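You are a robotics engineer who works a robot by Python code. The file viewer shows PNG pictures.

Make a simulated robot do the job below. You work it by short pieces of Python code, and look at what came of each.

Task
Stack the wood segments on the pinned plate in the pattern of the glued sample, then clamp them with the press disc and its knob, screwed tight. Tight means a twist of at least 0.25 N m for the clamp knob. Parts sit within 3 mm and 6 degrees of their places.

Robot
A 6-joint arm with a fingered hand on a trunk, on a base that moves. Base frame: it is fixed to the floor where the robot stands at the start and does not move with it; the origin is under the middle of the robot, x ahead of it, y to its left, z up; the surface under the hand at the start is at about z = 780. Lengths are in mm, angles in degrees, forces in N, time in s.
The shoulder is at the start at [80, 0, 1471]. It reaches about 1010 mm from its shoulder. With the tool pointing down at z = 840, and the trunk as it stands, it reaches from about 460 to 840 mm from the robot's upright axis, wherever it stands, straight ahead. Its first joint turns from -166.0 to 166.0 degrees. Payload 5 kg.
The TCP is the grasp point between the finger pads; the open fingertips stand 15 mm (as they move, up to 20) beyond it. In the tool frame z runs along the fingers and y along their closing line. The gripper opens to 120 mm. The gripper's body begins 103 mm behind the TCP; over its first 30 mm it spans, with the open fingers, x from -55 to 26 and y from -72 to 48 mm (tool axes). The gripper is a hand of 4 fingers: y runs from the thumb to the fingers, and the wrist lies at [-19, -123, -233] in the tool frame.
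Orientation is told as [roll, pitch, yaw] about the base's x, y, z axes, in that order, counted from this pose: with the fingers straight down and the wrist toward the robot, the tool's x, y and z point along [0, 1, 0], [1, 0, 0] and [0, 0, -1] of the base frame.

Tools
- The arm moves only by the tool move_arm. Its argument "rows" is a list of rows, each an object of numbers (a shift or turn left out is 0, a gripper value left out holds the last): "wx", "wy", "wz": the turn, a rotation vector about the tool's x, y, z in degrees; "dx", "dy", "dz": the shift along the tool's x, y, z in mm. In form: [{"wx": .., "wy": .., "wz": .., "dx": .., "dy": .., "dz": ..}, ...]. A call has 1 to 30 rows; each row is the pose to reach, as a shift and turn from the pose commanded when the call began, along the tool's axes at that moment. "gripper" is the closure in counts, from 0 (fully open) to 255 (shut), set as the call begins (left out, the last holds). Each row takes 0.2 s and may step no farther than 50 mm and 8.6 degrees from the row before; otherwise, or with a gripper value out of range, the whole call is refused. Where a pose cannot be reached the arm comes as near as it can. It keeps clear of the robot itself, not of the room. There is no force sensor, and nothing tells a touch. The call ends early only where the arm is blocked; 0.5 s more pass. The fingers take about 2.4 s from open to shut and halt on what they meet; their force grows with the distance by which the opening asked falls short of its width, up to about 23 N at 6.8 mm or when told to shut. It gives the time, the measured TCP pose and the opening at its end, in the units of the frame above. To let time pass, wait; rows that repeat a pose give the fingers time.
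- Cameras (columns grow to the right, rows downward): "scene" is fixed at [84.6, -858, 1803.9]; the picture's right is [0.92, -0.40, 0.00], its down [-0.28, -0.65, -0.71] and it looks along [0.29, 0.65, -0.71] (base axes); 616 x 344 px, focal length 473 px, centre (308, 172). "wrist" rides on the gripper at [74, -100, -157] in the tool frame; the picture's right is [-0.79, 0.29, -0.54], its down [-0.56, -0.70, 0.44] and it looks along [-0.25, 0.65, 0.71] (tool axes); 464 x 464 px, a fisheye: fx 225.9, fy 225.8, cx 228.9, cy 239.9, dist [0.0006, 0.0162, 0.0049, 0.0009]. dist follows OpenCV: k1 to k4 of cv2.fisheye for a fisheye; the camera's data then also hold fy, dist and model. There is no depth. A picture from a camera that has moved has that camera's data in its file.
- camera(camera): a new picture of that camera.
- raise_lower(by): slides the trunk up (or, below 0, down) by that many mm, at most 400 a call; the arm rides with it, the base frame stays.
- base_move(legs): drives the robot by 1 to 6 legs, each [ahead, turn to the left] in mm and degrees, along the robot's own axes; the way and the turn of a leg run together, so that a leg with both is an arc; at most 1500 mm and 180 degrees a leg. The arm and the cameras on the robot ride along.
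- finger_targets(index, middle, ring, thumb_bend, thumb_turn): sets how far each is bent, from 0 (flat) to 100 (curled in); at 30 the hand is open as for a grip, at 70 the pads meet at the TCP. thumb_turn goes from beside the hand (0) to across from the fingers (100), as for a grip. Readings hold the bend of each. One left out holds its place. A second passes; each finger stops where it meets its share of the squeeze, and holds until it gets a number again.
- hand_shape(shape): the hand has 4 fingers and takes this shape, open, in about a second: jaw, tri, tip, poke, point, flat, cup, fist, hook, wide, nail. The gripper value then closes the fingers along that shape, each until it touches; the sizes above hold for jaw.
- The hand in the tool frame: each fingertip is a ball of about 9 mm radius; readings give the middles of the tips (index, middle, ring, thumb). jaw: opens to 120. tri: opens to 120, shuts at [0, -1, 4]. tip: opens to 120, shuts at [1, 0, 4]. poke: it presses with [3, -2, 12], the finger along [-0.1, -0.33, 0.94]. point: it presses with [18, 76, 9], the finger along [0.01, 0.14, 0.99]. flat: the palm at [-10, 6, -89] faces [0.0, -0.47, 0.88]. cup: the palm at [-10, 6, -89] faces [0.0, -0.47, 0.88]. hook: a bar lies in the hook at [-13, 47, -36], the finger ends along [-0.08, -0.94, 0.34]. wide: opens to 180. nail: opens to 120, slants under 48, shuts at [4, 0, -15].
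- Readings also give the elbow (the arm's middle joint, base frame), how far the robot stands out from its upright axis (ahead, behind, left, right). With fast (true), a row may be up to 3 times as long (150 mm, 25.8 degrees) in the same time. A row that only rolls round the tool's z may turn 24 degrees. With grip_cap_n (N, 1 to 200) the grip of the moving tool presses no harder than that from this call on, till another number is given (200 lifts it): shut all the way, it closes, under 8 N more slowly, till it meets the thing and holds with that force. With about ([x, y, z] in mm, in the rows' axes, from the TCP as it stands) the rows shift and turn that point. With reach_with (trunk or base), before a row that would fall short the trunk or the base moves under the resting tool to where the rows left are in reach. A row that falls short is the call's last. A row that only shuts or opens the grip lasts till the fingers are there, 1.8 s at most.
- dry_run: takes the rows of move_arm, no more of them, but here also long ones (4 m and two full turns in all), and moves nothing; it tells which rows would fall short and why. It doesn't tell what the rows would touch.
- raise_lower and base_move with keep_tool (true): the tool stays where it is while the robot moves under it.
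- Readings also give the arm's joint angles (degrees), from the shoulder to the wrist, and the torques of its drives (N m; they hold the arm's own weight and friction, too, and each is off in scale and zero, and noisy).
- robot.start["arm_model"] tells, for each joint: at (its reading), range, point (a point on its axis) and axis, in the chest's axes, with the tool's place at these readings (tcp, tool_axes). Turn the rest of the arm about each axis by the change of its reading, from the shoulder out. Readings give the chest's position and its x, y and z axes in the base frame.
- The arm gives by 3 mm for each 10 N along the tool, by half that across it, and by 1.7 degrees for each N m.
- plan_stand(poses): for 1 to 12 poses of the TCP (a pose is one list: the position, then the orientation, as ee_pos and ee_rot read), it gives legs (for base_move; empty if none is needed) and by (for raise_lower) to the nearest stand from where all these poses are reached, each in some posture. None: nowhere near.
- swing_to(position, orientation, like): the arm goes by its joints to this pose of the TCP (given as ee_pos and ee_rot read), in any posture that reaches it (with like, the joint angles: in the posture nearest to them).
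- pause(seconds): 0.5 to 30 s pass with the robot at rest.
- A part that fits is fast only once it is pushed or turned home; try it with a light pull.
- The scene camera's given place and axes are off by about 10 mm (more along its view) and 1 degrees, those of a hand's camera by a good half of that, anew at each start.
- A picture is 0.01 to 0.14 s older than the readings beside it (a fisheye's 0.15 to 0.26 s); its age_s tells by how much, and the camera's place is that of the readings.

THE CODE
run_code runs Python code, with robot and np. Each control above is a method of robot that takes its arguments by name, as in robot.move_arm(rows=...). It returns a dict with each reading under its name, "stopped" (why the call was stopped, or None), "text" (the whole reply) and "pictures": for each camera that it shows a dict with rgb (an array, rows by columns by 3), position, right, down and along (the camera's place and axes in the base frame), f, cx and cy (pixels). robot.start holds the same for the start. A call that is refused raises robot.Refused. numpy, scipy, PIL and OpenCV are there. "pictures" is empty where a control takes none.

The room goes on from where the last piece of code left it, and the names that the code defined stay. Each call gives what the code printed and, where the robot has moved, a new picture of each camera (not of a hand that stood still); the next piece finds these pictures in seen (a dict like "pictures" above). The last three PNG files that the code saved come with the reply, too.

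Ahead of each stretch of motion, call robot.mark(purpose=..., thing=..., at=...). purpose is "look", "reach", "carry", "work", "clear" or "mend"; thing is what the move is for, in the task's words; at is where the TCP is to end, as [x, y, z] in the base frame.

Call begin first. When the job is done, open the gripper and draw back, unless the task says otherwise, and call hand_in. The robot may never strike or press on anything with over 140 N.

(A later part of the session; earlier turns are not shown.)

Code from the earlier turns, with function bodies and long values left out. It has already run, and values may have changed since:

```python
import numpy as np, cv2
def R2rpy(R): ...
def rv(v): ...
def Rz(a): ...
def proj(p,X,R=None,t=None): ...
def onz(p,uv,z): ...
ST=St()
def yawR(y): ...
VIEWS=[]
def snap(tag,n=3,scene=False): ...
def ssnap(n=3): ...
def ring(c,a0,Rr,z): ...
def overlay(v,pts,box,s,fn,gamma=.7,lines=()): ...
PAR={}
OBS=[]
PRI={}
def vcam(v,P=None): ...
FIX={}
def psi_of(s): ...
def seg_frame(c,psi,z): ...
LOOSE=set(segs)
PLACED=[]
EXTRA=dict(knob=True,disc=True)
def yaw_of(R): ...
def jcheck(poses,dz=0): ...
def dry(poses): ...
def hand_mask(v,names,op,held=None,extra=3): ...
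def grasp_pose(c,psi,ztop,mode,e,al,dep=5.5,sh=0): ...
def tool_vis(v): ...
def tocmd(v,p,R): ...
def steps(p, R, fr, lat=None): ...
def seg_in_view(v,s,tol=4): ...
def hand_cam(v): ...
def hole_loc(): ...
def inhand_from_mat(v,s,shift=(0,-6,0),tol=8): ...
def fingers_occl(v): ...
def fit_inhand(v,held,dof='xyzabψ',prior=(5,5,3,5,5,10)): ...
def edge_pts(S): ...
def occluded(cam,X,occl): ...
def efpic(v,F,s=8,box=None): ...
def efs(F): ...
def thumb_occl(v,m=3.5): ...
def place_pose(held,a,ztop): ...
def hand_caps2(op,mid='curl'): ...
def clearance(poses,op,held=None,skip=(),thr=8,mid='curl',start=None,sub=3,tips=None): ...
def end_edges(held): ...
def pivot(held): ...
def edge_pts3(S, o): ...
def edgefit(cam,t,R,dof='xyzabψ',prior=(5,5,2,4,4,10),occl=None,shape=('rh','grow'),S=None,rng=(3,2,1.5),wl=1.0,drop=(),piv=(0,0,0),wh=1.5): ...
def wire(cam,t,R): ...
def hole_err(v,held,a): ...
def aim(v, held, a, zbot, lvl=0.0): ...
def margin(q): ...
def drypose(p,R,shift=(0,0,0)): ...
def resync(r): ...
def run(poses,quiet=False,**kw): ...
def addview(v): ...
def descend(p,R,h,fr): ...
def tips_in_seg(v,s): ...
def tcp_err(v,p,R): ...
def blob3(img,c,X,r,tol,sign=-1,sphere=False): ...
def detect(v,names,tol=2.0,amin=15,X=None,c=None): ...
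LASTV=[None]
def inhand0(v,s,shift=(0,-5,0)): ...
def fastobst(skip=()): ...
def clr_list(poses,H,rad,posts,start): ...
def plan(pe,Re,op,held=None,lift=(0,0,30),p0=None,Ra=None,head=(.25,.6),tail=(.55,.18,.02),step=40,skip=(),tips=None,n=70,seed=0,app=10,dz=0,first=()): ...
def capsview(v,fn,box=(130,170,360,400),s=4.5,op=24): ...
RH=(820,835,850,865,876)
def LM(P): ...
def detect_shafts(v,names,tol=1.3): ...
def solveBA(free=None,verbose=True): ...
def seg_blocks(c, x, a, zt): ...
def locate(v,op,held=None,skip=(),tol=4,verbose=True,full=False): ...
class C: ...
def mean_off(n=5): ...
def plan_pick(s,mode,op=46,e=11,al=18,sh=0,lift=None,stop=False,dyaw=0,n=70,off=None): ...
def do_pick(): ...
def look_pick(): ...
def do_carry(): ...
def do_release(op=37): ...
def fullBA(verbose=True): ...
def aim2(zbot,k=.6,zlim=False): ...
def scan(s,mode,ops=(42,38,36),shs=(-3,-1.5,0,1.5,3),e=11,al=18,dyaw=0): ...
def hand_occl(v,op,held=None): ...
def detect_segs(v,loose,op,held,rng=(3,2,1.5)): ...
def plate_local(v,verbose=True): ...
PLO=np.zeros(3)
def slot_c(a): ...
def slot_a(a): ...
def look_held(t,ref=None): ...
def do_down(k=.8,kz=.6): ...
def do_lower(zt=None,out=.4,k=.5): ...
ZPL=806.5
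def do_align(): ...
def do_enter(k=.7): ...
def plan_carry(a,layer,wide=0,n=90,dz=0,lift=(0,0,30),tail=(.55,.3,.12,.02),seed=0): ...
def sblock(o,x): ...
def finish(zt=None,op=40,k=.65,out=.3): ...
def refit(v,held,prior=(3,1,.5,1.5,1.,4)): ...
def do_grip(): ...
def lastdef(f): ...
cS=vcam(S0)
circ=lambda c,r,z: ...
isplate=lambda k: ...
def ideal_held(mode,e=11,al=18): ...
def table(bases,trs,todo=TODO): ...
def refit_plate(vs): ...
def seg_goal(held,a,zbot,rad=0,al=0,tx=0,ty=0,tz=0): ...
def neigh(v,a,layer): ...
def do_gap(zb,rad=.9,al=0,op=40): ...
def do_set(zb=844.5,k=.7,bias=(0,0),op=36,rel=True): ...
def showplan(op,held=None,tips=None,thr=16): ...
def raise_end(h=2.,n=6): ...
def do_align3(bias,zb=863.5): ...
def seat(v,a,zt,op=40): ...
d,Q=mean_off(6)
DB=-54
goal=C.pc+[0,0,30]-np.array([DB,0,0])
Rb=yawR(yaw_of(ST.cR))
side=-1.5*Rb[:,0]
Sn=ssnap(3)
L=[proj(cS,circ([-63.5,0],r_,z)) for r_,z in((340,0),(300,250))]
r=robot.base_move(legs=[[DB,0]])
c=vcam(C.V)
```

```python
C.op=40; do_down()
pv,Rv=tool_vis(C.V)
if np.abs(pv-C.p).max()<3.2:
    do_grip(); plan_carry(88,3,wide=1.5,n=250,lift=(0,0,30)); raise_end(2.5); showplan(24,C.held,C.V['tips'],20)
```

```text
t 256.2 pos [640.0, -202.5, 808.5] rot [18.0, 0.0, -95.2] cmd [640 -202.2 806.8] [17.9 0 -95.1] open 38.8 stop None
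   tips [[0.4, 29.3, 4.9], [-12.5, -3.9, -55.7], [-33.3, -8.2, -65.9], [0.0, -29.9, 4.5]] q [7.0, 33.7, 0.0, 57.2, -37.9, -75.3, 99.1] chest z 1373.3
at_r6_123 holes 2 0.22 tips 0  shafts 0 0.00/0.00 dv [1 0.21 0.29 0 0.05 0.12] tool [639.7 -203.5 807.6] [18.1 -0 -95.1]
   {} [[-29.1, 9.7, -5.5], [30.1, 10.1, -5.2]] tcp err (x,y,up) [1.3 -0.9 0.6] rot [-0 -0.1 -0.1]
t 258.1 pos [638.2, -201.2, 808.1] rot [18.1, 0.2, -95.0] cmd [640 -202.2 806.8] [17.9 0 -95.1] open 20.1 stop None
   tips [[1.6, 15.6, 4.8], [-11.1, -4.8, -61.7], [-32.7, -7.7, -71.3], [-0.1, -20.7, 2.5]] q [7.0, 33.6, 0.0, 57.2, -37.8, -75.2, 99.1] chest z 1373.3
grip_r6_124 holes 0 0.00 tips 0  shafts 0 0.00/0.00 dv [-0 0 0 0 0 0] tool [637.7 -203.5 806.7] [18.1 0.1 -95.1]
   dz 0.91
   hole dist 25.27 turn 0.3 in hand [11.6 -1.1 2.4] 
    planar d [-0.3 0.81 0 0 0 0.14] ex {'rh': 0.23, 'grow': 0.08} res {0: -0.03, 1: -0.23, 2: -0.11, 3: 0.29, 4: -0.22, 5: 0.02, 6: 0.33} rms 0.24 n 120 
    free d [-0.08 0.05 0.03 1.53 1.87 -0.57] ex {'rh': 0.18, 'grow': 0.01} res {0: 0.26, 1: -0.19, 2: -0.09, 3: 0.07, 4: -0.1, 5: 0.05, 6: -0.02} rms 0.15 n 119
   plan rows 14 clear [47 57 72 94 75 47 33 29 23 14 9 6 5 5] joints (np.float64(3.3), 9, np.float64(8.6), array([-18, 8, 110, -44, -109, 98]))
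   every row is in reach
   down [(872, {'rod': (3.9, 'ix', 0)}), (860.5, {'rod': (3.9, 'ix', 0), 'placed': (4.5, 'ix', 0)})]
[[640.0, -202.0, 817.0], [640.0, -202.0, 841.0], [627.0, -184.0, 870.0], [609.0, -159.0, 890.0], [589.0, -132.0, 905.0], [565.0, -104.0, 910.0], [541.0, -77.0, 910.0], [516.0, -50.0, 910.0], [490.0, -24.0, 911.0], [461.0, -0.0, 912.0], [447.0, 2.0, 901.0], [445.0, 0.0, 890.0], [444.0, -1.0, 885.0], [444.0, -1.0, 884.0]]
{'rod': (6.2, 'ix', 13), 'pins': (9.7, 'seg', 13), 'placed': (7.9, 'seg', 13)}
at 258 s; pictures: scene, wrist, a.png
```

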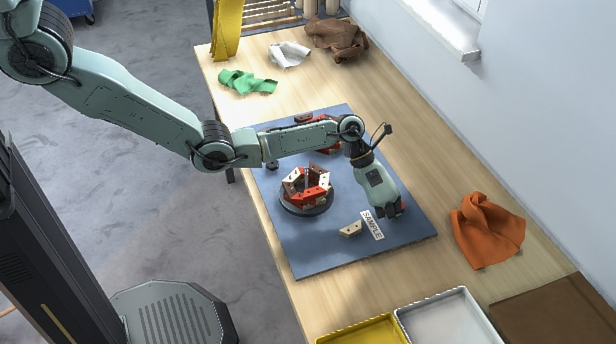

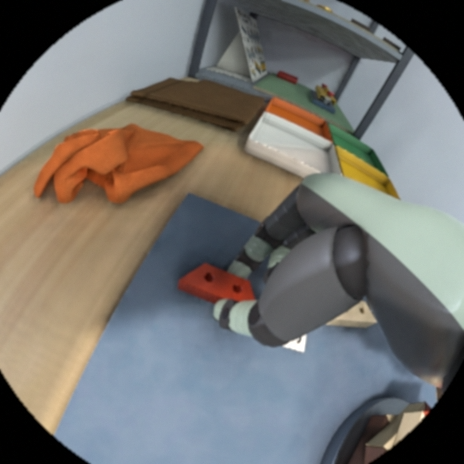

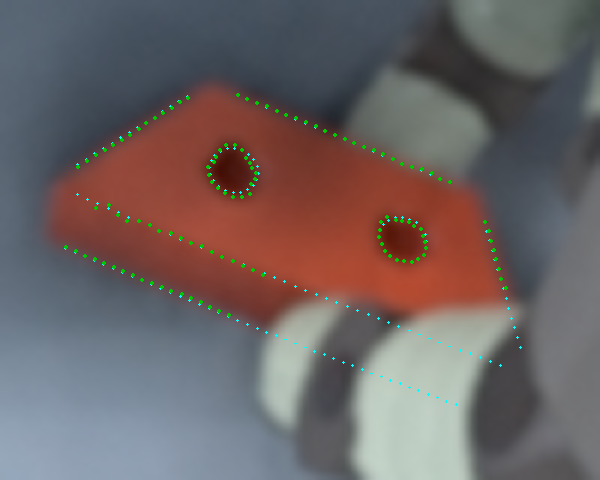

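```python
do_carry()
if np.abs(C.e).max()<4.5: do_align3((.45,.6),864.3); neigh(C.V,C.a,3)
efpic(C.V,C.F,8).save('b.png')
for op in (24,32,36,40): print(op,clearance([place_pose(C.h,C.a,863)],op,skip=('mat',),thr=9))
```

```text
t 261.2 pos [441.9, -1.2, 884.2] rot [18.4, -0.2, -92.6] cmd [444 -0.9 884.5] [18.1 -0.1 -92.5] open 19.0 stop None
   tips [[0.5, 16.8, 5.8], [-11.2, -3.2, -68.5], [-33.0, -4.8, -77.7], [0.9, -21.1, 3.8]] q [-17.8, 7.3, 0.0, 110.2, -43.8, -109.1, 98.6] chest z 1373.3
pp_r6_125 holes 2 0.53 tips 0  shafts 2 -0.12/0.31 dv [-0 0 0 0 0 0] tool [441.2 -3.8 882.7] [18.4 -0.1 -92.6]
    d [-0.37 -0.74 -0.04 1.04 1.44 -2.33] ex {'rh': 0.05, 'grow': -0.01} res {0: 0.2, 1: -0.48, 2: -0.21, 3: 0.15, 4: -0.11, 5: 0.08, 6: 0.03} rms 0.21 n 120
   hole err (radial,along) [[-3.74, 2.62], [-2.7, 2.6]] world [-2.73 -3.12] bottom z [865.7 866] rot [0.7 1.6 -2.3] act-cmd [-2.8 -2.8 -1.8]
   corr [2.1 3.1 -1.6]
pp2_r6_126 holes 0 0.00 tips 0  shafts 0 0.00/0.00 dv [-0 0 0 0 0 0] tool [443.3 -0.2 881.2] [18.3 -0.2 -90.2]
    d [-0.38 -0.72 -0.04 0.9 2.27 -2.6] ex {'rh': 0.04, 'grow': -0.05} res {0: 0.15, 1: -0.6, 2: -0.14, 3: 0.2, 4: -0.13, 5: 0.06, 6: 0.22} rms 0.25 n 120
   hole err (radial,along) [[0.65, 0.66], [0.75, 0.66]] world [-0.64 0.73] bottom z [864.2 864.5] rot [0.6 2.5 -0.2] act-cmd [-2.8 -2.3 -1.7]
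   neighbour b6 side -1 intrudes (outer,inner) [1.93 1.72] d [0.23 2.12 0 0 0 0.42] ex {} res {2: -0.34, 3: -0.04, 4: -0.02, 5: -0.06, 7: 0.32} rms 0.22 n 58
24 {'rod': (2.1, 'ix', 0), 'pins': (8.5, 'th', 0), 'placed': (8.0, 'ix', 0)}
32 {'rod': (1.1, 'ix', 0)}
36 {'rod': (0.5, 'ix', 0)}
40 {'rod': (-0.0, 'ix', 0)}
at 262 s; pictures: scene, wrist, b.png
```

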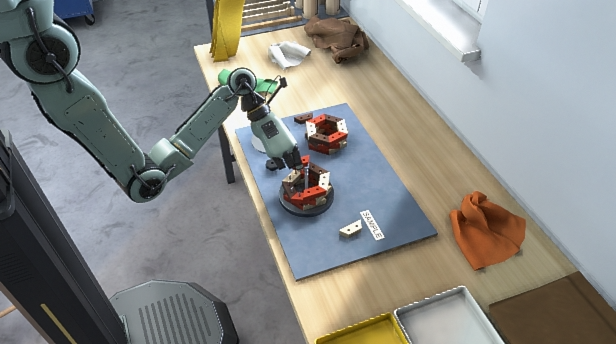

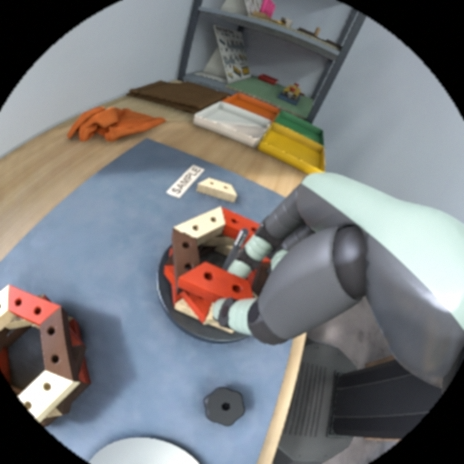

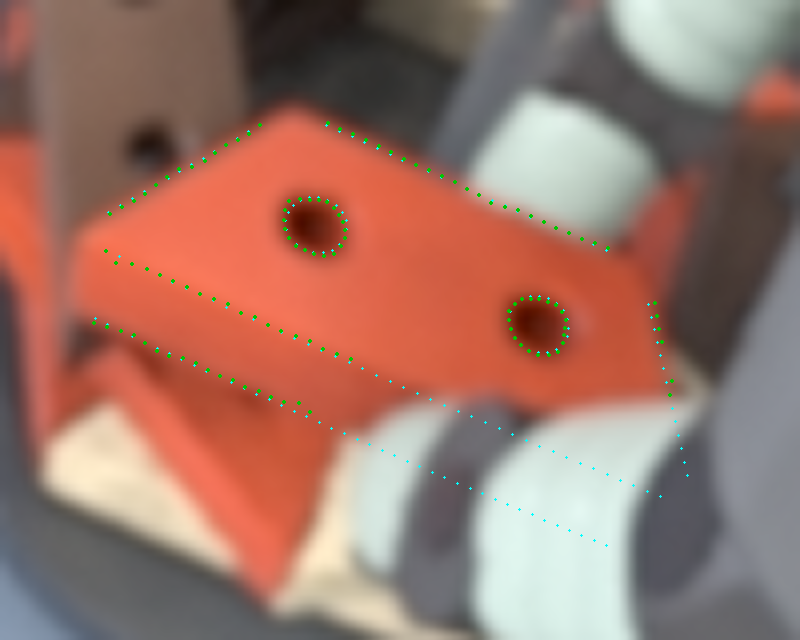

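```python
v=snap('pp2_r6_%d'%len(VIEWS),n=6); addview(v); c=vcam(v); X=LM(PAR)
L=[proj(c,np.array([X['rodt'],X['rodb']]))]
for a,zt,s in PLACED[12:]: L+=wire(c,*seg_frame(slot_c(a),a,zt))[::3]
pts=[proj(c,X[k]) for k in ['knob','c5a','c5b']+['s%d'%i for i in range(1,13)]]+[proj(c,x) for x in ring(PAR['pl'],PAR['pl'][2],49,860.5)]
overlay(v,pts,(0,150,320,464),4,'a.png',.8,lines=L)
print(lastdef('addview')); print(lastdef('hand_mask')); print(lastdef('blob3')); print(lastdef('solveBA'))
```

```text
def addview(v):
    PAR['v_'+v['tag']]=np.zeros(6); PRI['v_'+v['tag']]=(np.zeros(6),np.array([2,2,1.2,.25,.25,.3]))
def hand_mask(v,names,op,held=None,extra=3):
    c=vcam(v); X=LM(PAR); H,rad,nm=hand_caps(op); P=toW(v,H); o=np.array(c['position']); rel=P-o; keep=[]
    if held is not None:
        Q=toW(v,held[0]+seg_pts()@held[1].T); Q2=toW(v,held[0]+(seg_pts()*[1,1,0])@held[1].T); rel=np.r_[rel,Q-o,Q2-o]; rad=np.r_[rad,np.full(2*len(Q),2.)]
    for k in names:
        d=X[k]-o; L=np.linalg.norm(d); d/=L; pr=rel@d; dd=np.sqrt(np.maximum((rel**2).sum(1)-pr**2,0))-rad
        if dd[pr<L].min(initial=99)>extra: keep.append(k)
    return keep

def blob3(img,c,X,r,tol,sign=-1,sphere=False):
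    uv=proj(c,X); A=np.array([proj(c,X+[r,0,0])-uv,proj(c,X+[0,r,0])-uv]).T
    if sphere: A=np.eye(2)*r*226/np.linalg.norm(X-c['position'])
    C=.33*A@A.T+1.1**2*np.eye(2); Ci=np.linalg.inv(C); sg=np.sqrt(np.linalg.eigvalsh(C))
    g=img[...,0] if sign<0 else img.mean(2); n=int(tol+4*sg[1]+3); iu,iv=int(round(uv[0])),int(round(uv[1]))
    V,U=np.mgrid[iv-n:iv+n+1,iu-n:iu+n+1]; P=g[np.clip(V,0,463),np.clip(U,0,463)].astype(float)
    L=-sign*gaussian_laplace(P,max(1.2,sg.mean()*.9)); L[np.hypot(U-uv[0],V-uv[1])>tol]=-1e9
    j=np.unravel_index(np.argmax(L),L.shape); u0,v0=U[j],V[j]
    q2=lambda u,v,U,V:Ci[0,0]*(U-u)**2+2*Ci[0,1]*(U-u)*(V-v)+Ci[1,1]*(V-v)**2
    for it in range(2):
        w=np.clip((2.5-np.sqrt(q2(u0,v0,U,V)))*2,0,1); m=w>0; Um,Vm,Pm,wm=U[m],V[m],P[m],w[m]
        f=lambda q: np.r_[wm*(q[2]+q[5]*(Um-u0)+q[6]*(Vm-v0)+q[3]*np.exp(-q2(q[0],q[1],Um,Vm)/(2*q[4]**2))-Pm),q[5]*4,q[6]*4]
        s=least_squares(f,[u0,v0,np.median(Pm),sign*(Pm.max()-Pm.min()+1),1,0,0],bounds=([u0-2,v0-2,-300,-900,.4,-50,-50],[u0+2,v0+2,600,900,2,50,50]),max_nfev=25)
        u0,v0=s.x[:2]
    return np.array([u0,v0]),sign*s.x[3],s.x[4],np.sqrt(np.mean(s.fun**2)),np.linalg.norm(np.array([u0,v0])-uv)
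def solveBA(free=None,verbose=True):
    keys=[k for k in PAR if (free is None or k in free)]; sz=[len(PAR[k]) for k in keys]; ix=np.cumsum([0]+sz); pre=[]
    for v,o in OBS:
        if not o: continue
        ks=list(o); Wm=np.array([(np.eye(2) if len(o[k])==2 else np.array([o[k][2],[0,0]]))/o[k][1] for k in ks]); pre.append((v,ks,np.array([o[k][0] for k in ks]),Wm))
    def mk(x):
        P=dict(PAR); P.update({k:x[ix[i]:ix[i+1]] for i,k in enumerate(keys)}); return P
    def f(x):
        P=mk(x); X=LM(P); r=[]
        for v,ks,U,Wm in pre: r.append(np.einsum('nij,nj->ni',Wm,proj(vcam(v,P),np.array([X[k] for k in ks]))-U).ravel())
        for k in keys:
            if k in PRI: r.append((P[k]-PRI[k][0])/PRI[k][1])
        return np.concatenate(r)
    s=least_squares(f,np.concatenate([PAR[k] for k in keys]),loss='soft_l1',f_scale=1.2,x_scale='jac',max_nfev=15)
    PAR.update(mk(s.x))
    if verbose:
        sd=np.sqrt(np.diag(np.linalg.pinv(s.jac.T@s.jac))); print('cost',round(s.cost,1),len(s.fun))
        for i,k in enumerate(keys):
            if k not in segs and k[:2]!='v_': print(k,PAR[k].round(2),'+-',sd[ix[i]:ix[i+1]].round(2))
at 262 s; pictures: a.png
```

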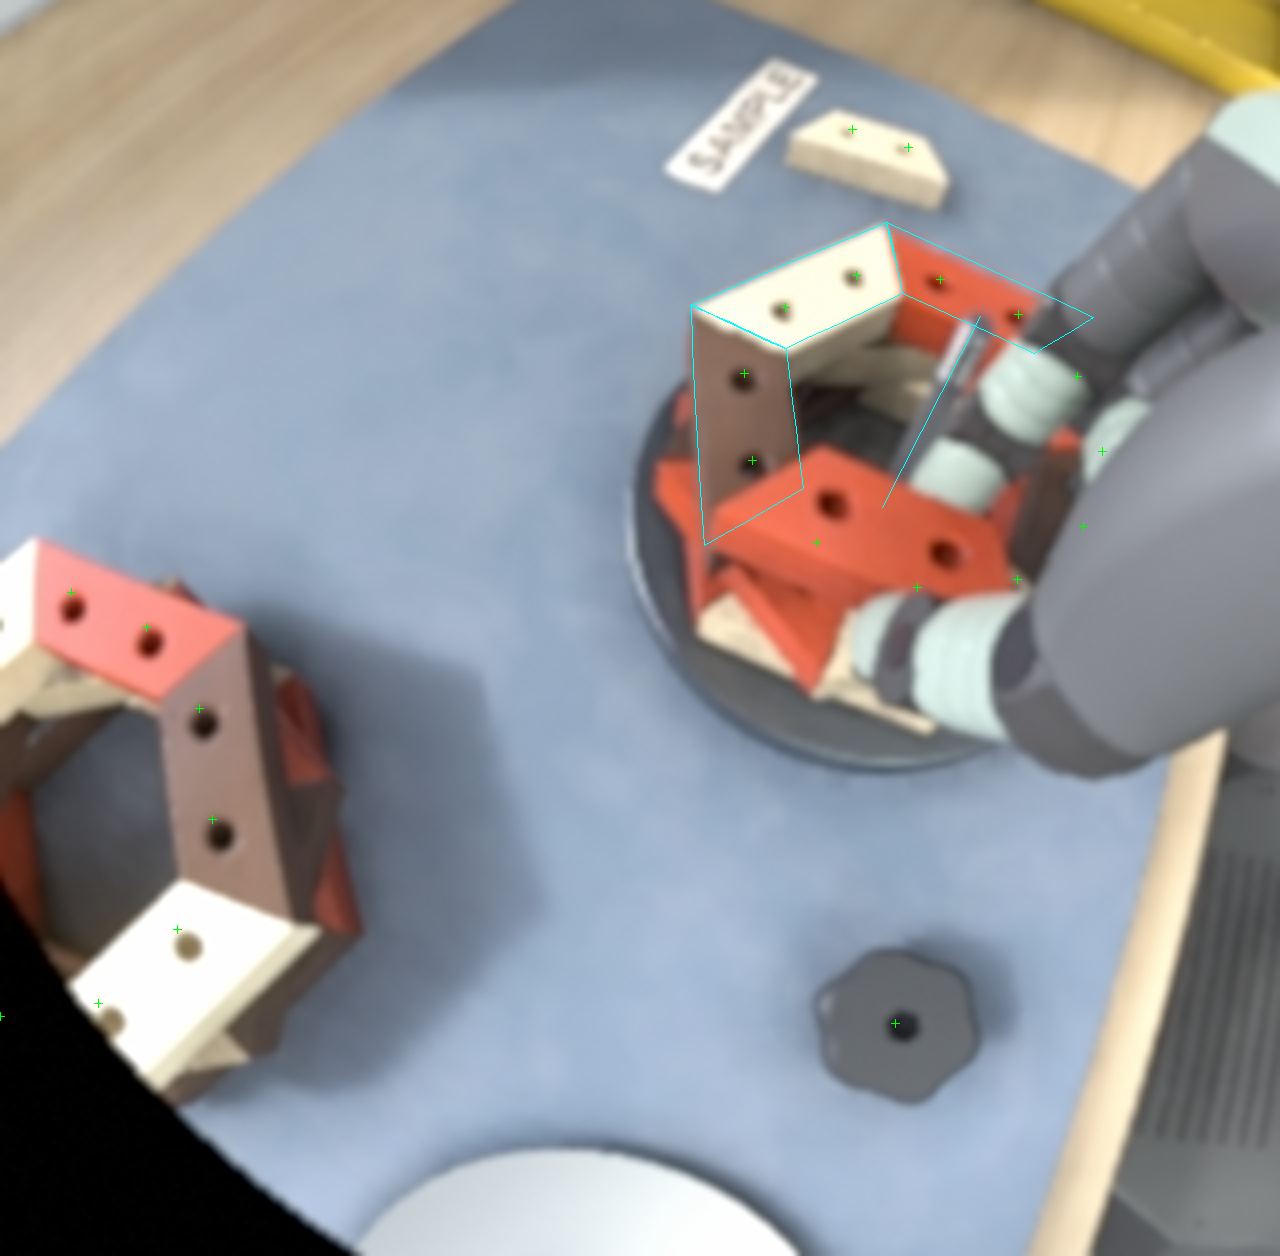

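```python
_solveBA0=solveBA
def solveBA(free=None,verbose=True):
    for k in PAR:
        if k[:2]=='v_' and (free is None or k in free) and np.linalg.norm(PAR[k])<.2: PAR[k]=PAR[k]+np.array([.3,.3,.1,0,0,0])
    return _solveBA0(free,verbose)
key='v_'+v['tag']; PRI[key]=(np.zeros(6),np.array([4,4,1.5,.3,.3,.4]))
for tol in (6,3): o=locate(v,24,C.h,tol=tol)
c=vcam(v); X=LM(PAR); print({k:(proj(c,X[k])-o[k][0]).round(2).tolist() if len(o[k])==2 else round(float((proj(c,X[k])-o[k][0])@o[k][2]),2) for k in o})
for zt in (860.5,862):
  for a,_,s in PLACED[12:]:
    t,R=seg_frame(slot_c(a),a,zt); G=edgefit(c,t,R,'xyψ',prior=(2,2,1,1,1,2),rng=(2,1.5),shape=('grow',),occl=hand_occl(v,24,C.h)); print(zt,s,(G['t']-t).round(2),efs(G))
L=[proj(c,np.array([X['rodt'],X['rodb']]))]+[proj(c,circ(PAR['pl'],77,ZPL))]
for a,zt,s in PLACED[12:]: L+=wire(c,*seg_frame(slot_c(a),a,zt))[::3]
pts=[proj(c,X[k]) for k in ['knob','c5a','c5b']+['s%d'%i for i in range(1,13)]]+[proj(c,x) for x in ring(PAR['pl'],PAR['pl'][2],49,860.5)]
overlay(v,pts,(0,150,320,464),4,'a.png',.8,lines=L)
C.V=v; C.h,C.F=refit(v,C.held); C.e,C.zb=hole_err(v,C.h,C.a)
```

```text
pp2_r6_127 holes 2 0.21 tips 0  shafts 0 0.00/0.00 dv [-1.83 -1.57 0.65 -0.1 -0.04 -0.11] tool [441.5 -1.7 881.8] [18.3 -0.3 -90.4]
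pp2_r6_127 holes 2 0.21 tips 0  shafts 0 0.00/0.00 dv [-1.83 -1.57 0.65 -0.1 -0.04 -0.11] tool [441.5 -1.7 881.8] [18.3 -0.3 -90.4]
{'c5a': [0.18, 0.11], 'c5b': [-0.15, -0.14]}
860.5 b6 [-2.44 -0.12 0] d [-2.22 1.03 0 0 0 0.73] ex {'grow': 0.42} res {2: -0.11, 3: 0.05, 4: -0.0, 5: 0.03, 7: 0.3} rms 0.10 n 58
860.5 c1 [-1.72 -0.99 0] d [-0.93 -1.75 0 0 0 0.89] ex {'grow': 0.26} res {0: 0.04, 1: 0.05, 2: -0.07, 3: -0.14, 4: 0.08, 5: 0.08, 7: 1.12, 8: 0.3} rms 0.09 n 160
860.5 r4 [-1.71 -0.5 0] d [0.56 -1.69 0 0 0 0.33] ex {'grow': -0.04} res {0: -0.06, 2: 0.08, 4: 0.08, 5: 0.23, 8: 0.45} rms 0.16 n 88
862 b6 [-2.67 0.89 0] d [-1.95 2.03 0 0 0 0.58] ex {'grow': 0.29} res {2: -0.14, 3: 0.11, 4: 0.02, 5: -0.03, 7: 0.5} rms 0.13 n 58
862 c1 [-1.92 0.37 0] d [-1.82 -0.71 0 0 0 0.88] ex {'grow': 0.13} res {0: 0.05, 1: 0.1, 2: -0.1, 3: -0.09, 4: 0.08, 5: 0.16, 7: 1.08, 8: 0.42} rms 0.12 n 159
862 r4 [-1.61 1.04 0] d [-0.98 -1.65 0 0 0 0.28] ex {'grow': -0.09} res {0: -0.03, 2: 0.1, 4: 0.01, 5: 0.27, 8: 0.59} rms 0.16 n 87
    d [-0.39 -0.73 -0.03 1.18 2.17 -2.61] ex {'rh': 0.02, 'grow': -0.02} res {0: 0.22, 1: -0.58, 2: -0.2, 3: 0.14, 4: -0.13, 5: 0.11, 6: 0.16} rms 0.23 n 118
   hole err (radial,along) [[-1.05, 2.48], [-0.89, 2.48]] world [-2.51 -0.87] bottom z [864.8 865.2] rot [0.9 2.6 -0.3] act-cmd [-4.7 -3.9 -1.1]
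at 262 s; pictures: a.png
```

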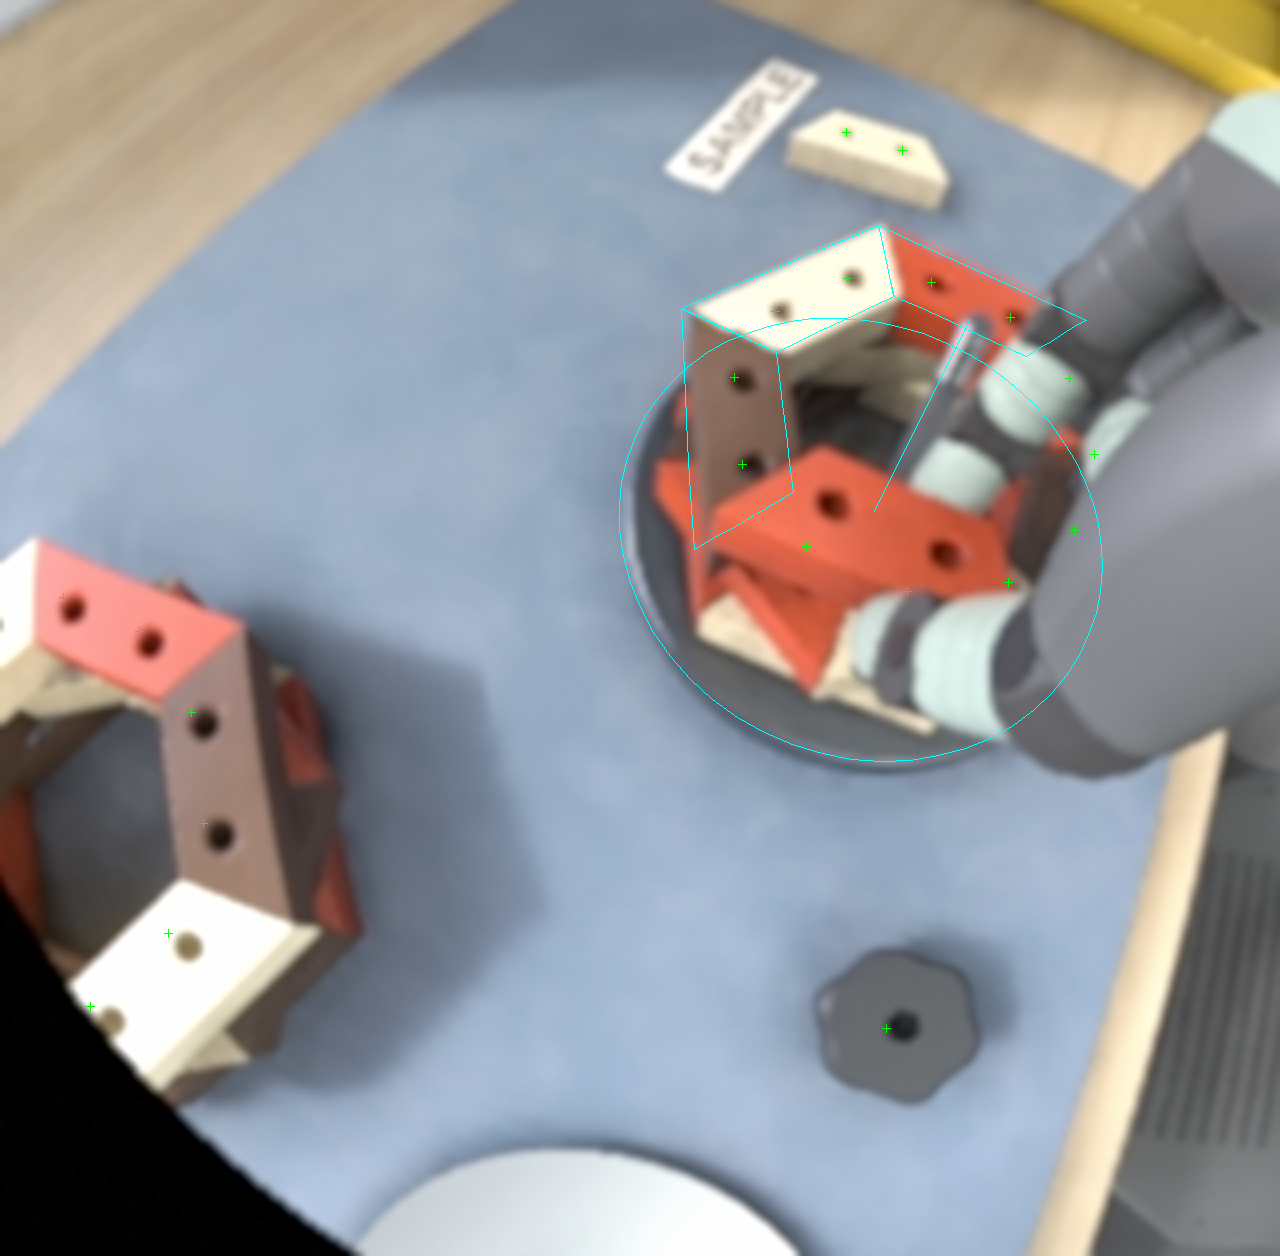

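```python
ZT3=861.0
def top_marks():
    X={}; P=ring(PAR['pl'],PAR['pl'][2],PAR['g'][2]/2/np.sin(np.radians(15)),ZT3)
    for a,zt,s in PLACED:
        if zt>855:
            for da in(-15,15): i=int(round((a+da-PAR['pl'][2])/30))%12; X['t%d'%i]=P[i]
    return X
def reloc(v,op,held=None,tols=(8,2.5,1.8),sig=(4,4,1.5,.3,.3,.4),x0=None,extra=()):
    key='v_'+v['tag']
    if key not in PAR: addview(v); PAR[key][:3]=.9*LASTV[0][:3]
    if x0 is not None: PAR[key][:]=x0
    PRI[key]=(np.zeros(6),np.array(sig,float)); FIX.update(top_marks()); X=LM(PAR)
    names=[s+a for s in LOOSE for a in 'ab']+['s%d'%i for i in range(1,13)]+(['knob'] if EXTRA['knob'] else [])+(['hub'] if EXTRA['disc'] else [])+list(top_marks())
    if 'nt' in extra: names=[k for k in names if k[0]!='t']
    names=hand_mask(v,names,op,held)
    for it,tl in enumerate(tols):
        c=vcam(v); o={}
        for k in names:
            uv=proj(c,X[k]); d=X[k]-c['position']; L=np.linalg.norm(d)
            if uv.min()<6 or uv.max()>457 or np.hypot(*(uv-232))>256 or -d[2]/L<.35: continue
            u,a,s,e,dd=blob3(v['rgb'],c,X[k],4. if k in('knob','hub') else 3.2,tl)
            if dd<tl and a>12 and .6<s<1.6 and e<.15*a+1: o[k]=(u,.6 if k[0]=='t' else .3)
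        if it: o.update(detect_shafts(v,hand_mask(v,['rd_%d'%h for h in RH],op,held,extra=5)))
        OBS[:]=[x for x in OBS if x[0] is not v]+[(v,o)]; keep=list(OBS); OBS[:]=[(v,o)]
        for j in range(2): solveBA([key],verbose=False)
        OBS[:]=keep
    c=vcam(v); pv,Rv=tool_vis(v); LASTV[0]=PAR[key].copy()
    print(v['tag'],{k:(proj(c,X[k])-o[k][0]).round(1).tolist() if len(o[k])==2 else round(float((proj(c,X[k])-o[k][0])@o[k][2]),1) for k in o},'\n   dv',PAR[key].round(2),'tool',pv.round(1),R2rpy(Rv).round(1))
    return o
o=reloc(v,24,C.h,x0=np.zeros(6)); c=vcam(v); X=LM(PAR)
for zt in (860.5,862):
  for a,_,s in PLACED[12:]:
    t,R=seg_frame(slot_c(a),a,zt); G=edgefit(c,t,R,'xyψ',prior=(2,2,1,1,1,2),rng=(2,1.5),shape=('grow',),occl=hand_occl(v,24,C.h)); print(zt,s,(G['t']-t).round(2),efs(G))
L=[proj(c,np.array([X['rodt'],X['rodb']]))]+[proj(c,circ(PAR['pl'],77,ZPL))]
for a,zt,s in PLACED[12:]: L+=wire(c,*seg_frame(slot_c(a),a,zt))[::3]
pts=[proj(c,X[k]) for k in ['knob','c5a','c5b']+['s%d'%i for i in range(1,13)]]+[proj(c,x) for x in ring(PAR['pl'],PAR['pl'][2],49,860.5)]
overlay(v,pts,(0,150,320,464),4,'a.png',.8,lines=L)
C.e,C.zb=hole_err(v,C.h,C.a)
```

```text
pp2_r6_127 {'c5a': [0.1, 0.0], 'c5b': [-0.3, -0.1], 's7': [0.0, 0.1], 's11': [-0.2, -0.1], 't0': [0.2, -0.2], 't10': [0.2, 0.4], 't11': [0.4, 0.5], 't9': [0.3, -0.5]} 
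   dv [0.74 -0.45 1.68 0.08 -0.09 -0.88] tool [444 -0.6 882.8] [18.4 -0.1 -91.1]
860.5 b6 [-0.07 -0.28 0] d [-0.2 -0.21 0 0 0 0.16] ex {'grow': 0.48} res {2: -0.1, 3: 0.01, 4: -0.02, 5: 0.03, 7: 0.21} rms 0.10 n 58
860.5 c1 [-0.02 -1.2 0] d [0.62 -1.03 0 0 0 0.05] ex {'grow': 0.31} res {0: 0.03, 1: 0.04, 2: -0.06, 3: -0.14, 4: 0.08, 5: 0.05, 7: 0.97, 8: 0.22} rms 0.08 n 162
860.5 r4 [-0.51 -0.14 0] d [0.15 -0.5 0 0 0 -0.4] ex {'grow': -0.02} res {0: -0.06, 2: 0.11, 4: 0.09, 5: 0.22, 8: 0.42} rms 0.16 n 88
862 b6 [-0.29 0.73 0] d [0.08 0.78 0 0 0 0.05] ex {'grow': 0.37} res {2: -0.14, 3: 0.06, 4: 0.01, 5: -0.04, 7: 0.4} rms 0.13 n 58
862 c1 [-0.2 0.14 0] d [-0.24 0.01 0 0 0 0.05] ex {'grow': 0.19} res {0: 0.03, 1: 0.09, 2: -0.09, 3: -0.08, 4: 0.09, 5: 0.14, 7: 0.94, 8: 0.34} rms 0.10 n 159
862 r4 [-0.38 1.34 0] d [-1.33 -0.43 0 0 0 -0.24] ex {'grow': -0.09} res {0: -0.01, 2: 0.11, 4: 0.04, 5: 0.26, 8: 0.53} rms 0.16 n 86
   hole err (radial,along) [[-0.1, -0.04], [0.4, -0.05]] world [0.05 0.15] bottom z [865.8 866.2] rot [0.8 2.4 -1.1] act-cmd [-2.1 -2.7 -0.1]
at 262 s; pictures: a.png
```

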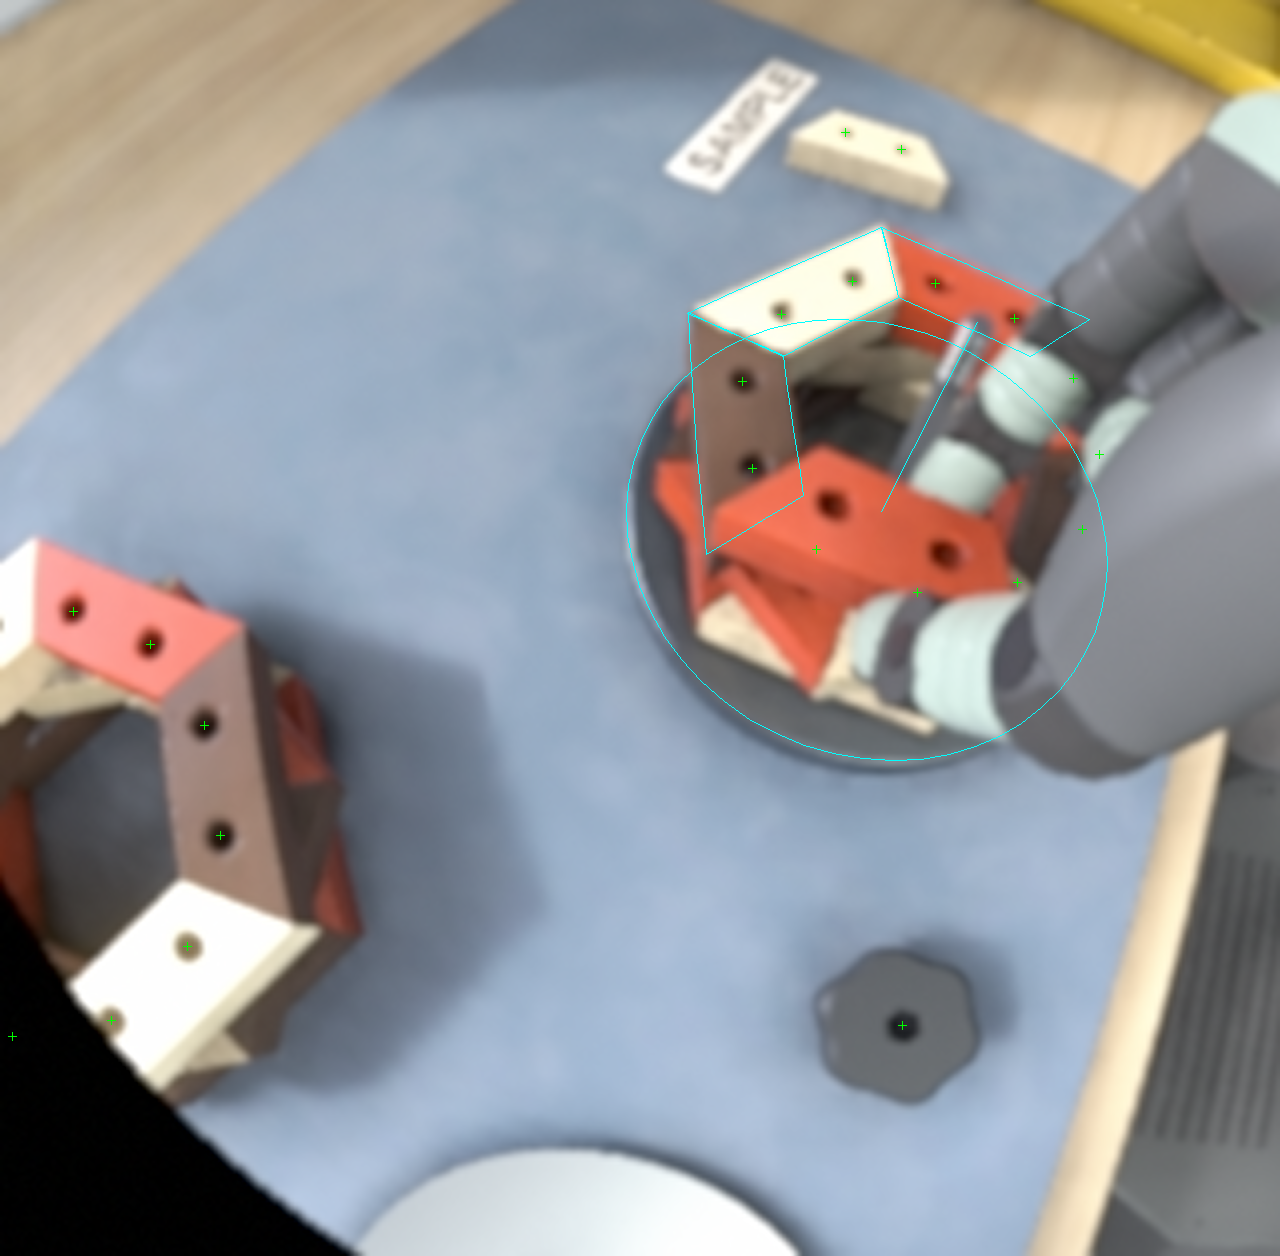

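```python
_locate0=locate
def locate(v,op,held=None,skip=(),tol=5,verbose=True,full=False):
    key='v_'+v['tag']; x0=None if key in PAR else .8*LASTV[0]
    back=[s for s in skip if s in LOOSE and not (held is None and op>30)]
    for s in back: LOOSE.discard(s)
    if x0 is not None: addview(v)
    try: o=reloc(v,op,held,tols=(max(tol,5),2.5,1.8),sig=(3,3,1.5,.3,.3,.6),x0=x0)
    finally: LOOSE.update(back)
    return o
C.offs=[C.V['cp']-tool_vis(C.V)[0]]; PLO[:]=0
do_set(845.5,.8,bias=(.35,.7),op=31)
```

```text
corr [-0.7 -0 -20.5]
dn_r6_128 {'c5a': [0.0, 0.2], 'c5b': [-0.1, -0.1], 's7': [-0.0, -0.0], 't0': [0.2, -0.2], 't1': [-0.2, 0.4], 't10': [0.3, 0.4], 't11': [-0.3, -0.2], 't9': [0.2, -0.7]} 
   dv [-1.08 0.55 0.74 0.03 -0.06 -0.07] tool [443.8 1.2 865.9] [18.8 -0.2 -89.3]
    shifted -3.2
    d [2.73 0.1 6.33 0.75 1.55 0.01] ex {'rh': 0.04, 'grow': 0.07} res {0: 0.09, 1: -0.33, 2: -0.19, 3: 0.13, 4: -0.15, 5: 0.26, 6: 0.08} rms 0.23 n 117
   hole err (radial,along) [[1.86, 0.42], [1.58, 0.41]] world [-0.35 1.74] bottom z [855.2 855.7] rot [1.1 3.9 0.7] act-cmd [-1.6 -0.9 3.5]
NOT released False
at 264 s; pictures: scene, wrist, c.png
```

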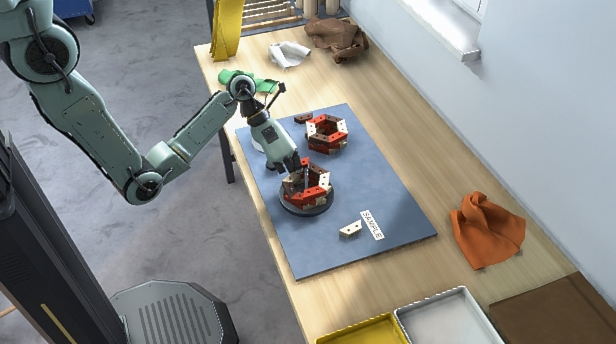

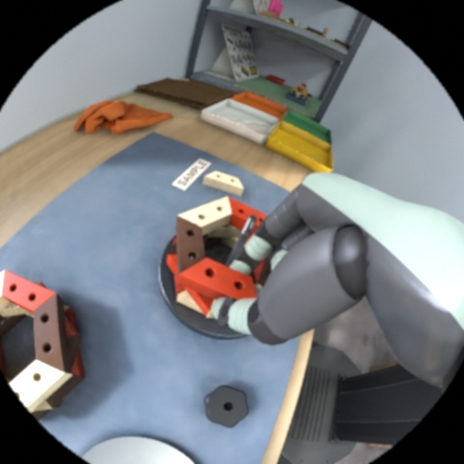

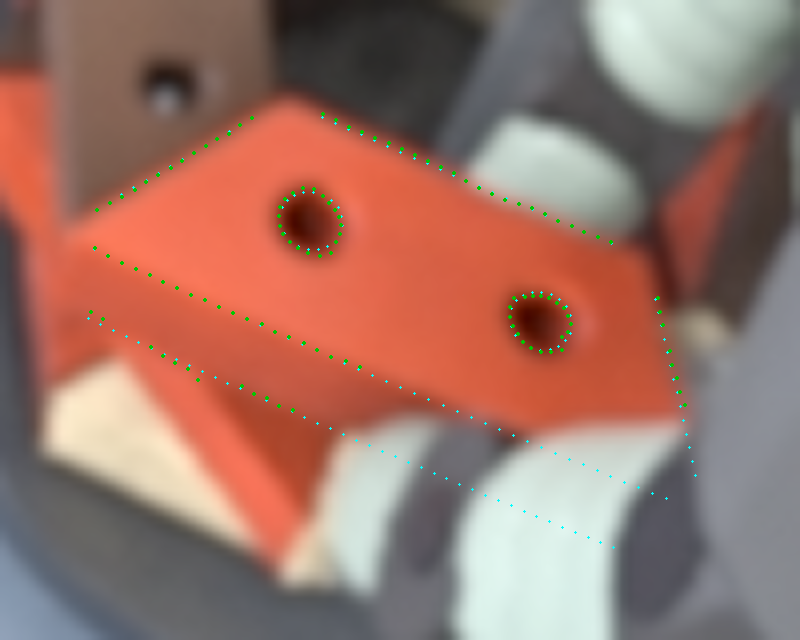

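```python
C.h=C.h2; C.held=C.h2
robot.mark(purpose='mend',thing='red wood segment',at=[float(x) for x in ST.cp+[0,-2,-2]])
d=Rz(C.a)@np.array([-2.3,0,0]); p0=ST.cp.copy()
run([(p0+[0,0,2.5],ST.cR),(p0+d*.6+[0,0,3.2],ST.cR),(p0+d+[0,0,2.6],ST.cR),(p0+d+[0,0,2.5],ST.cR)])
C.V=snap('pp2_r6_%d'%len(VIEWS)); locate(C.V,24,C.h); h3,C.F=refit(C.V,C.h,prior=(3,1,2,5,2,4)); C.e,C.zb=hole_err(C.V,h3,C.a); efpic(C.V,C.F,10).save('a.png')
```

```text
t 265.2 pos [444.0, 0.0, 864.0] rot [18.4, -0.1, -89.2] cmd [445.3 -0.2 864.9] [18.1 -0 -89.1] open 21.4 stop None
   tips [[2.0, 17.3, 5.2], [-10.8, -2.9, -69.6], [-33.0, -4.8, -77.7], [1.1, -20.5, 3.6]] q [-17.6, 5.4, 0.0, 109.1, -42.4, -104.7, 98.2] chest z 1373.2
pp2_r6_129 {'c5a': [0.0, -0.0], 'c5b': [-0.0, 0.0], 't0': [0.2, 0.1], 't10': [0.2, 0.2], 't11': [-0.3, 0.0], 't9': [-0.2, -0.5]} 
   dv [-0.02 0.21 -0.16 0 0.06 0.14] tool [443.1 -2 863.6] [18.3 -0.2 -89.1]
    d [-0.21 0.83 -0.58 -4.72 -0.9 2.93] ex {'rh': 0.06, 'grow': -0.02} res {0: 0.19, 1: -0.29, 2: -0.24, 3: 0.11, 4: 0.0, 5: -0.01, 6: -0.04} rms 0.20 n 118
   hole err (radial,along) [[-0.21, 1.39], [-2.0, 1.29]] world [-1.38 -1.06] bottom z [853.9 852.6] rot [-3 3 4] act-cmd [-2.2 -1.9 -1.3]
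at 265 s; pictures: scene, wrist, a.png
```

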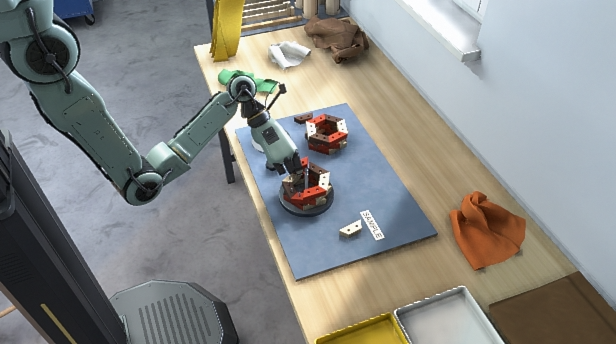

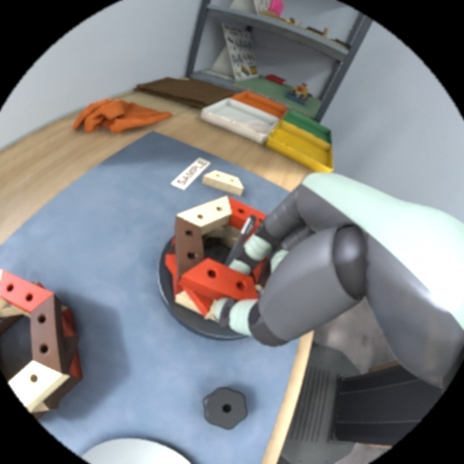

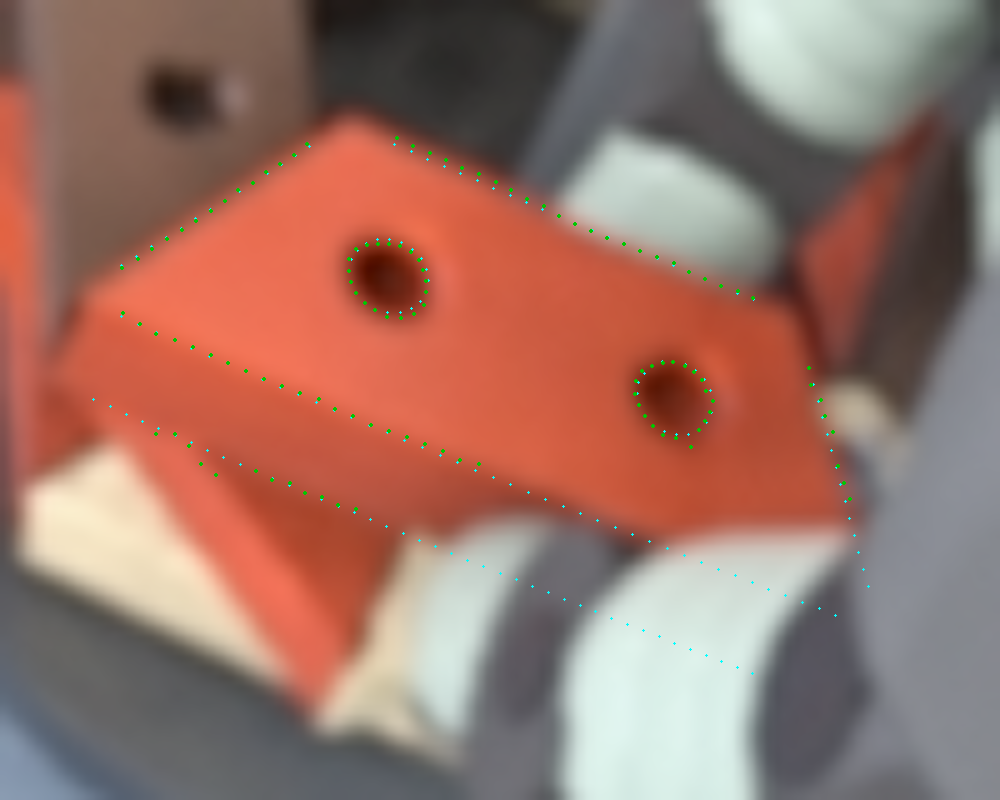

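```python
C.h=h3; d=Rz(C.a)@np.array([.7,-.7,0])
run(steps(ST.cp+d-[0,0,6.5],ST.cR,[1,2,2,1.4,.1],lat=1))
C.V=snap('dn_r6_%d'%len(VIEWS)); locate(C.V,24,C.h); h3,C.F=refit(C.V,C.h,prior=(3,1,2,5,2,4)); C.e,C.zb=hole_err(C.V,h3,C.a); efpic(C.V,C.F,10).save('a.png')
```

```text
t 266.6 pos [444.5, -0.6, 858.9] rot [18.4, -0.1, -89.3] cmd [446 0.5 858.4] [18.1 -0 -89.1] open 20.1 stop None
   tips [[2.3, 17.8, 4.9], [-10.8, -2.9, -69.6], [-33.0, -4.8, -77.7], [1.2, -19.8, 3.3]] q [-17.5, 5.3, 0.0, 108.1, -42.2, -103.9, 98.9] chest z 1373.3
dn_r6_130 {'c5a': [0.0, 0.1], 'c5b': [-0.1, -0.0], 's7': [-0.0, -0.0], 't0': [0.3, -0.1], 't1': [-0.3, -0.1], 't10': [0.3, 0.3], 't11': [-0.0, 0.4], 't9': [-0.0, -0.3]} 
   dv [0.57 1.08 -0.73 0.15 -0.03 -0.02] tool [444.1 -1.4 857.8] [18.5 -0.1 -89.3]
    shifted -2.3
    d [1.11 1.23 0.44 -8.99 -0.78 -1.43] ex {'rh': 0.12, 'grow': -0.04} res {0: 0.27, 1: -0.29, 2: -0.1, 3: 0.14, 4: -0.04, 5: -0.01, 6: -0.11} rms 0.21 n 120
   hole err (radial,along) [[-1.1, 0.87], [-2.34, 0.28]] world [-0.64 -1.7] bottom z [852 846.7] rot [-12.2 1.8 2.6] act-cmd [-1.9 -2 -0.6]
at 267 s; pictures: scene, wrist, a.png
```

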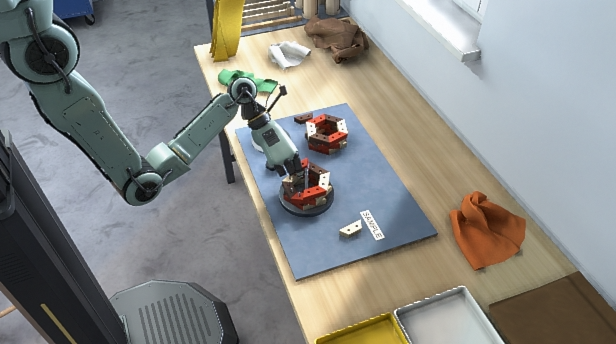

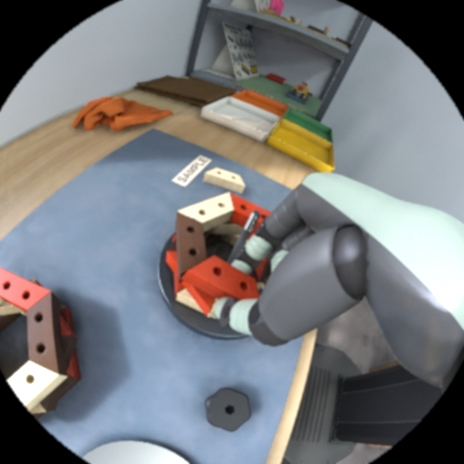

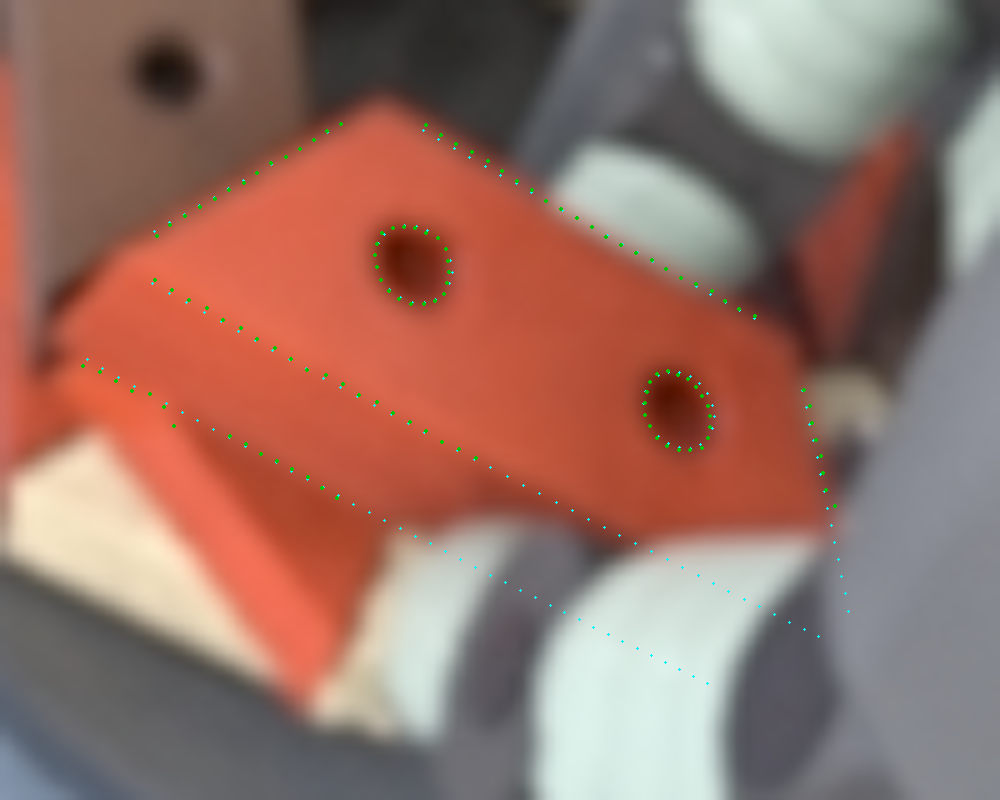

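```python
C.h=h3; pv,Rv=tool_vis(C.V); Rs=Rz(C.a); piv=pv+Rv@(C.h[0]+C.h[1]@np.array([0,-12.7,-18.]))
print(C.h[0].round(1),clearance([(pv,Rv)],24,tips=C.V['tips'],skip=('mat',),thr=9))
for th in (5,7,9,11):
    Q=Rs@rv([th,0,0])@Rs.T; p=piv+Q@(pv-piv)+Rs@np.array([.9,-.3,0]); R=Q@Rv
    print(th,(p-pv).round(1),R2rpy(R).round(1),clearance([(p,R)],24,tips=C.V['tips'],skip=('mat',),thr=9),clearance([(p,R)],31,skip=('mat',),thr=9),jcheck([(p,R)]))
Sn=ssnap(6); overlay(Sn,[],(275,145,345,210),14,'a.png',.8)
```

```text
[10.3 0.9 -6.2] {'rod': (1.3, 'ix', 0), 'pins': (7.2, 'th', 0), 'placed': (3.5, 'th', 0)}
5 [0.9 0.9 2.1] [13.5 0.1 -89.3] {'rod': (-1.8, 'ix', 0), 'pins': (6.8, 'ix', 0), 'placed': (5.5, 'th', 0)} {'rod': (-1.7, 'ix', 0), 'placed': (6.9, 'th', 0)} (np.float64(6.9), 0, np.float64(4.2), array([-17, 8, 106, -41, -108, 95]))
7 [1.2 0.9 2.9] [11.5 0.2 -89.3] {'rod': (-3.3, 'ix', 0), 'pins': (6.8, 'ix', 0), 'placed': (6.2, 'ix', 0)} {'rod': (-2.8, 'ix', 0), 'placed': (7.6, 'th', 0)} (np.float64(5.3), 0, np.float64(5.8), array([-16, 9, 105, -41, -110, 93]))
9 [1.5 0.8 3.7] [9.5 0.3 -89.3] {'rod': (-4.8, 'ix', 0), 'pins': (6.9, 'ix', 0), 'placed': (6.9, 'ix', 0)} {'rod': (-4.0, 'ix', 0), 'placed': (8.2, 'th', 0)} (np.float64(3.8), 0, np.float64(7.3), array([-16, 11, 104, -41, -111, 92]))
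11 [1.9 0.8 4.5] [7.5 0.4 -89.3] {'rod': (-6.3, 'ix', 0), 'pins': (7.0, 'ix', 0), 'placed': (7.5, 'ix', 0)} {'rod': (-5.4, 'ix', 0), 'placed': (8.9, 'th', 0)} (np.float64(2.3), 0, np.float64(8.8), array([-16, 12, 103, -41, -113, 90]))
at 267 s; pictures: a.png
```

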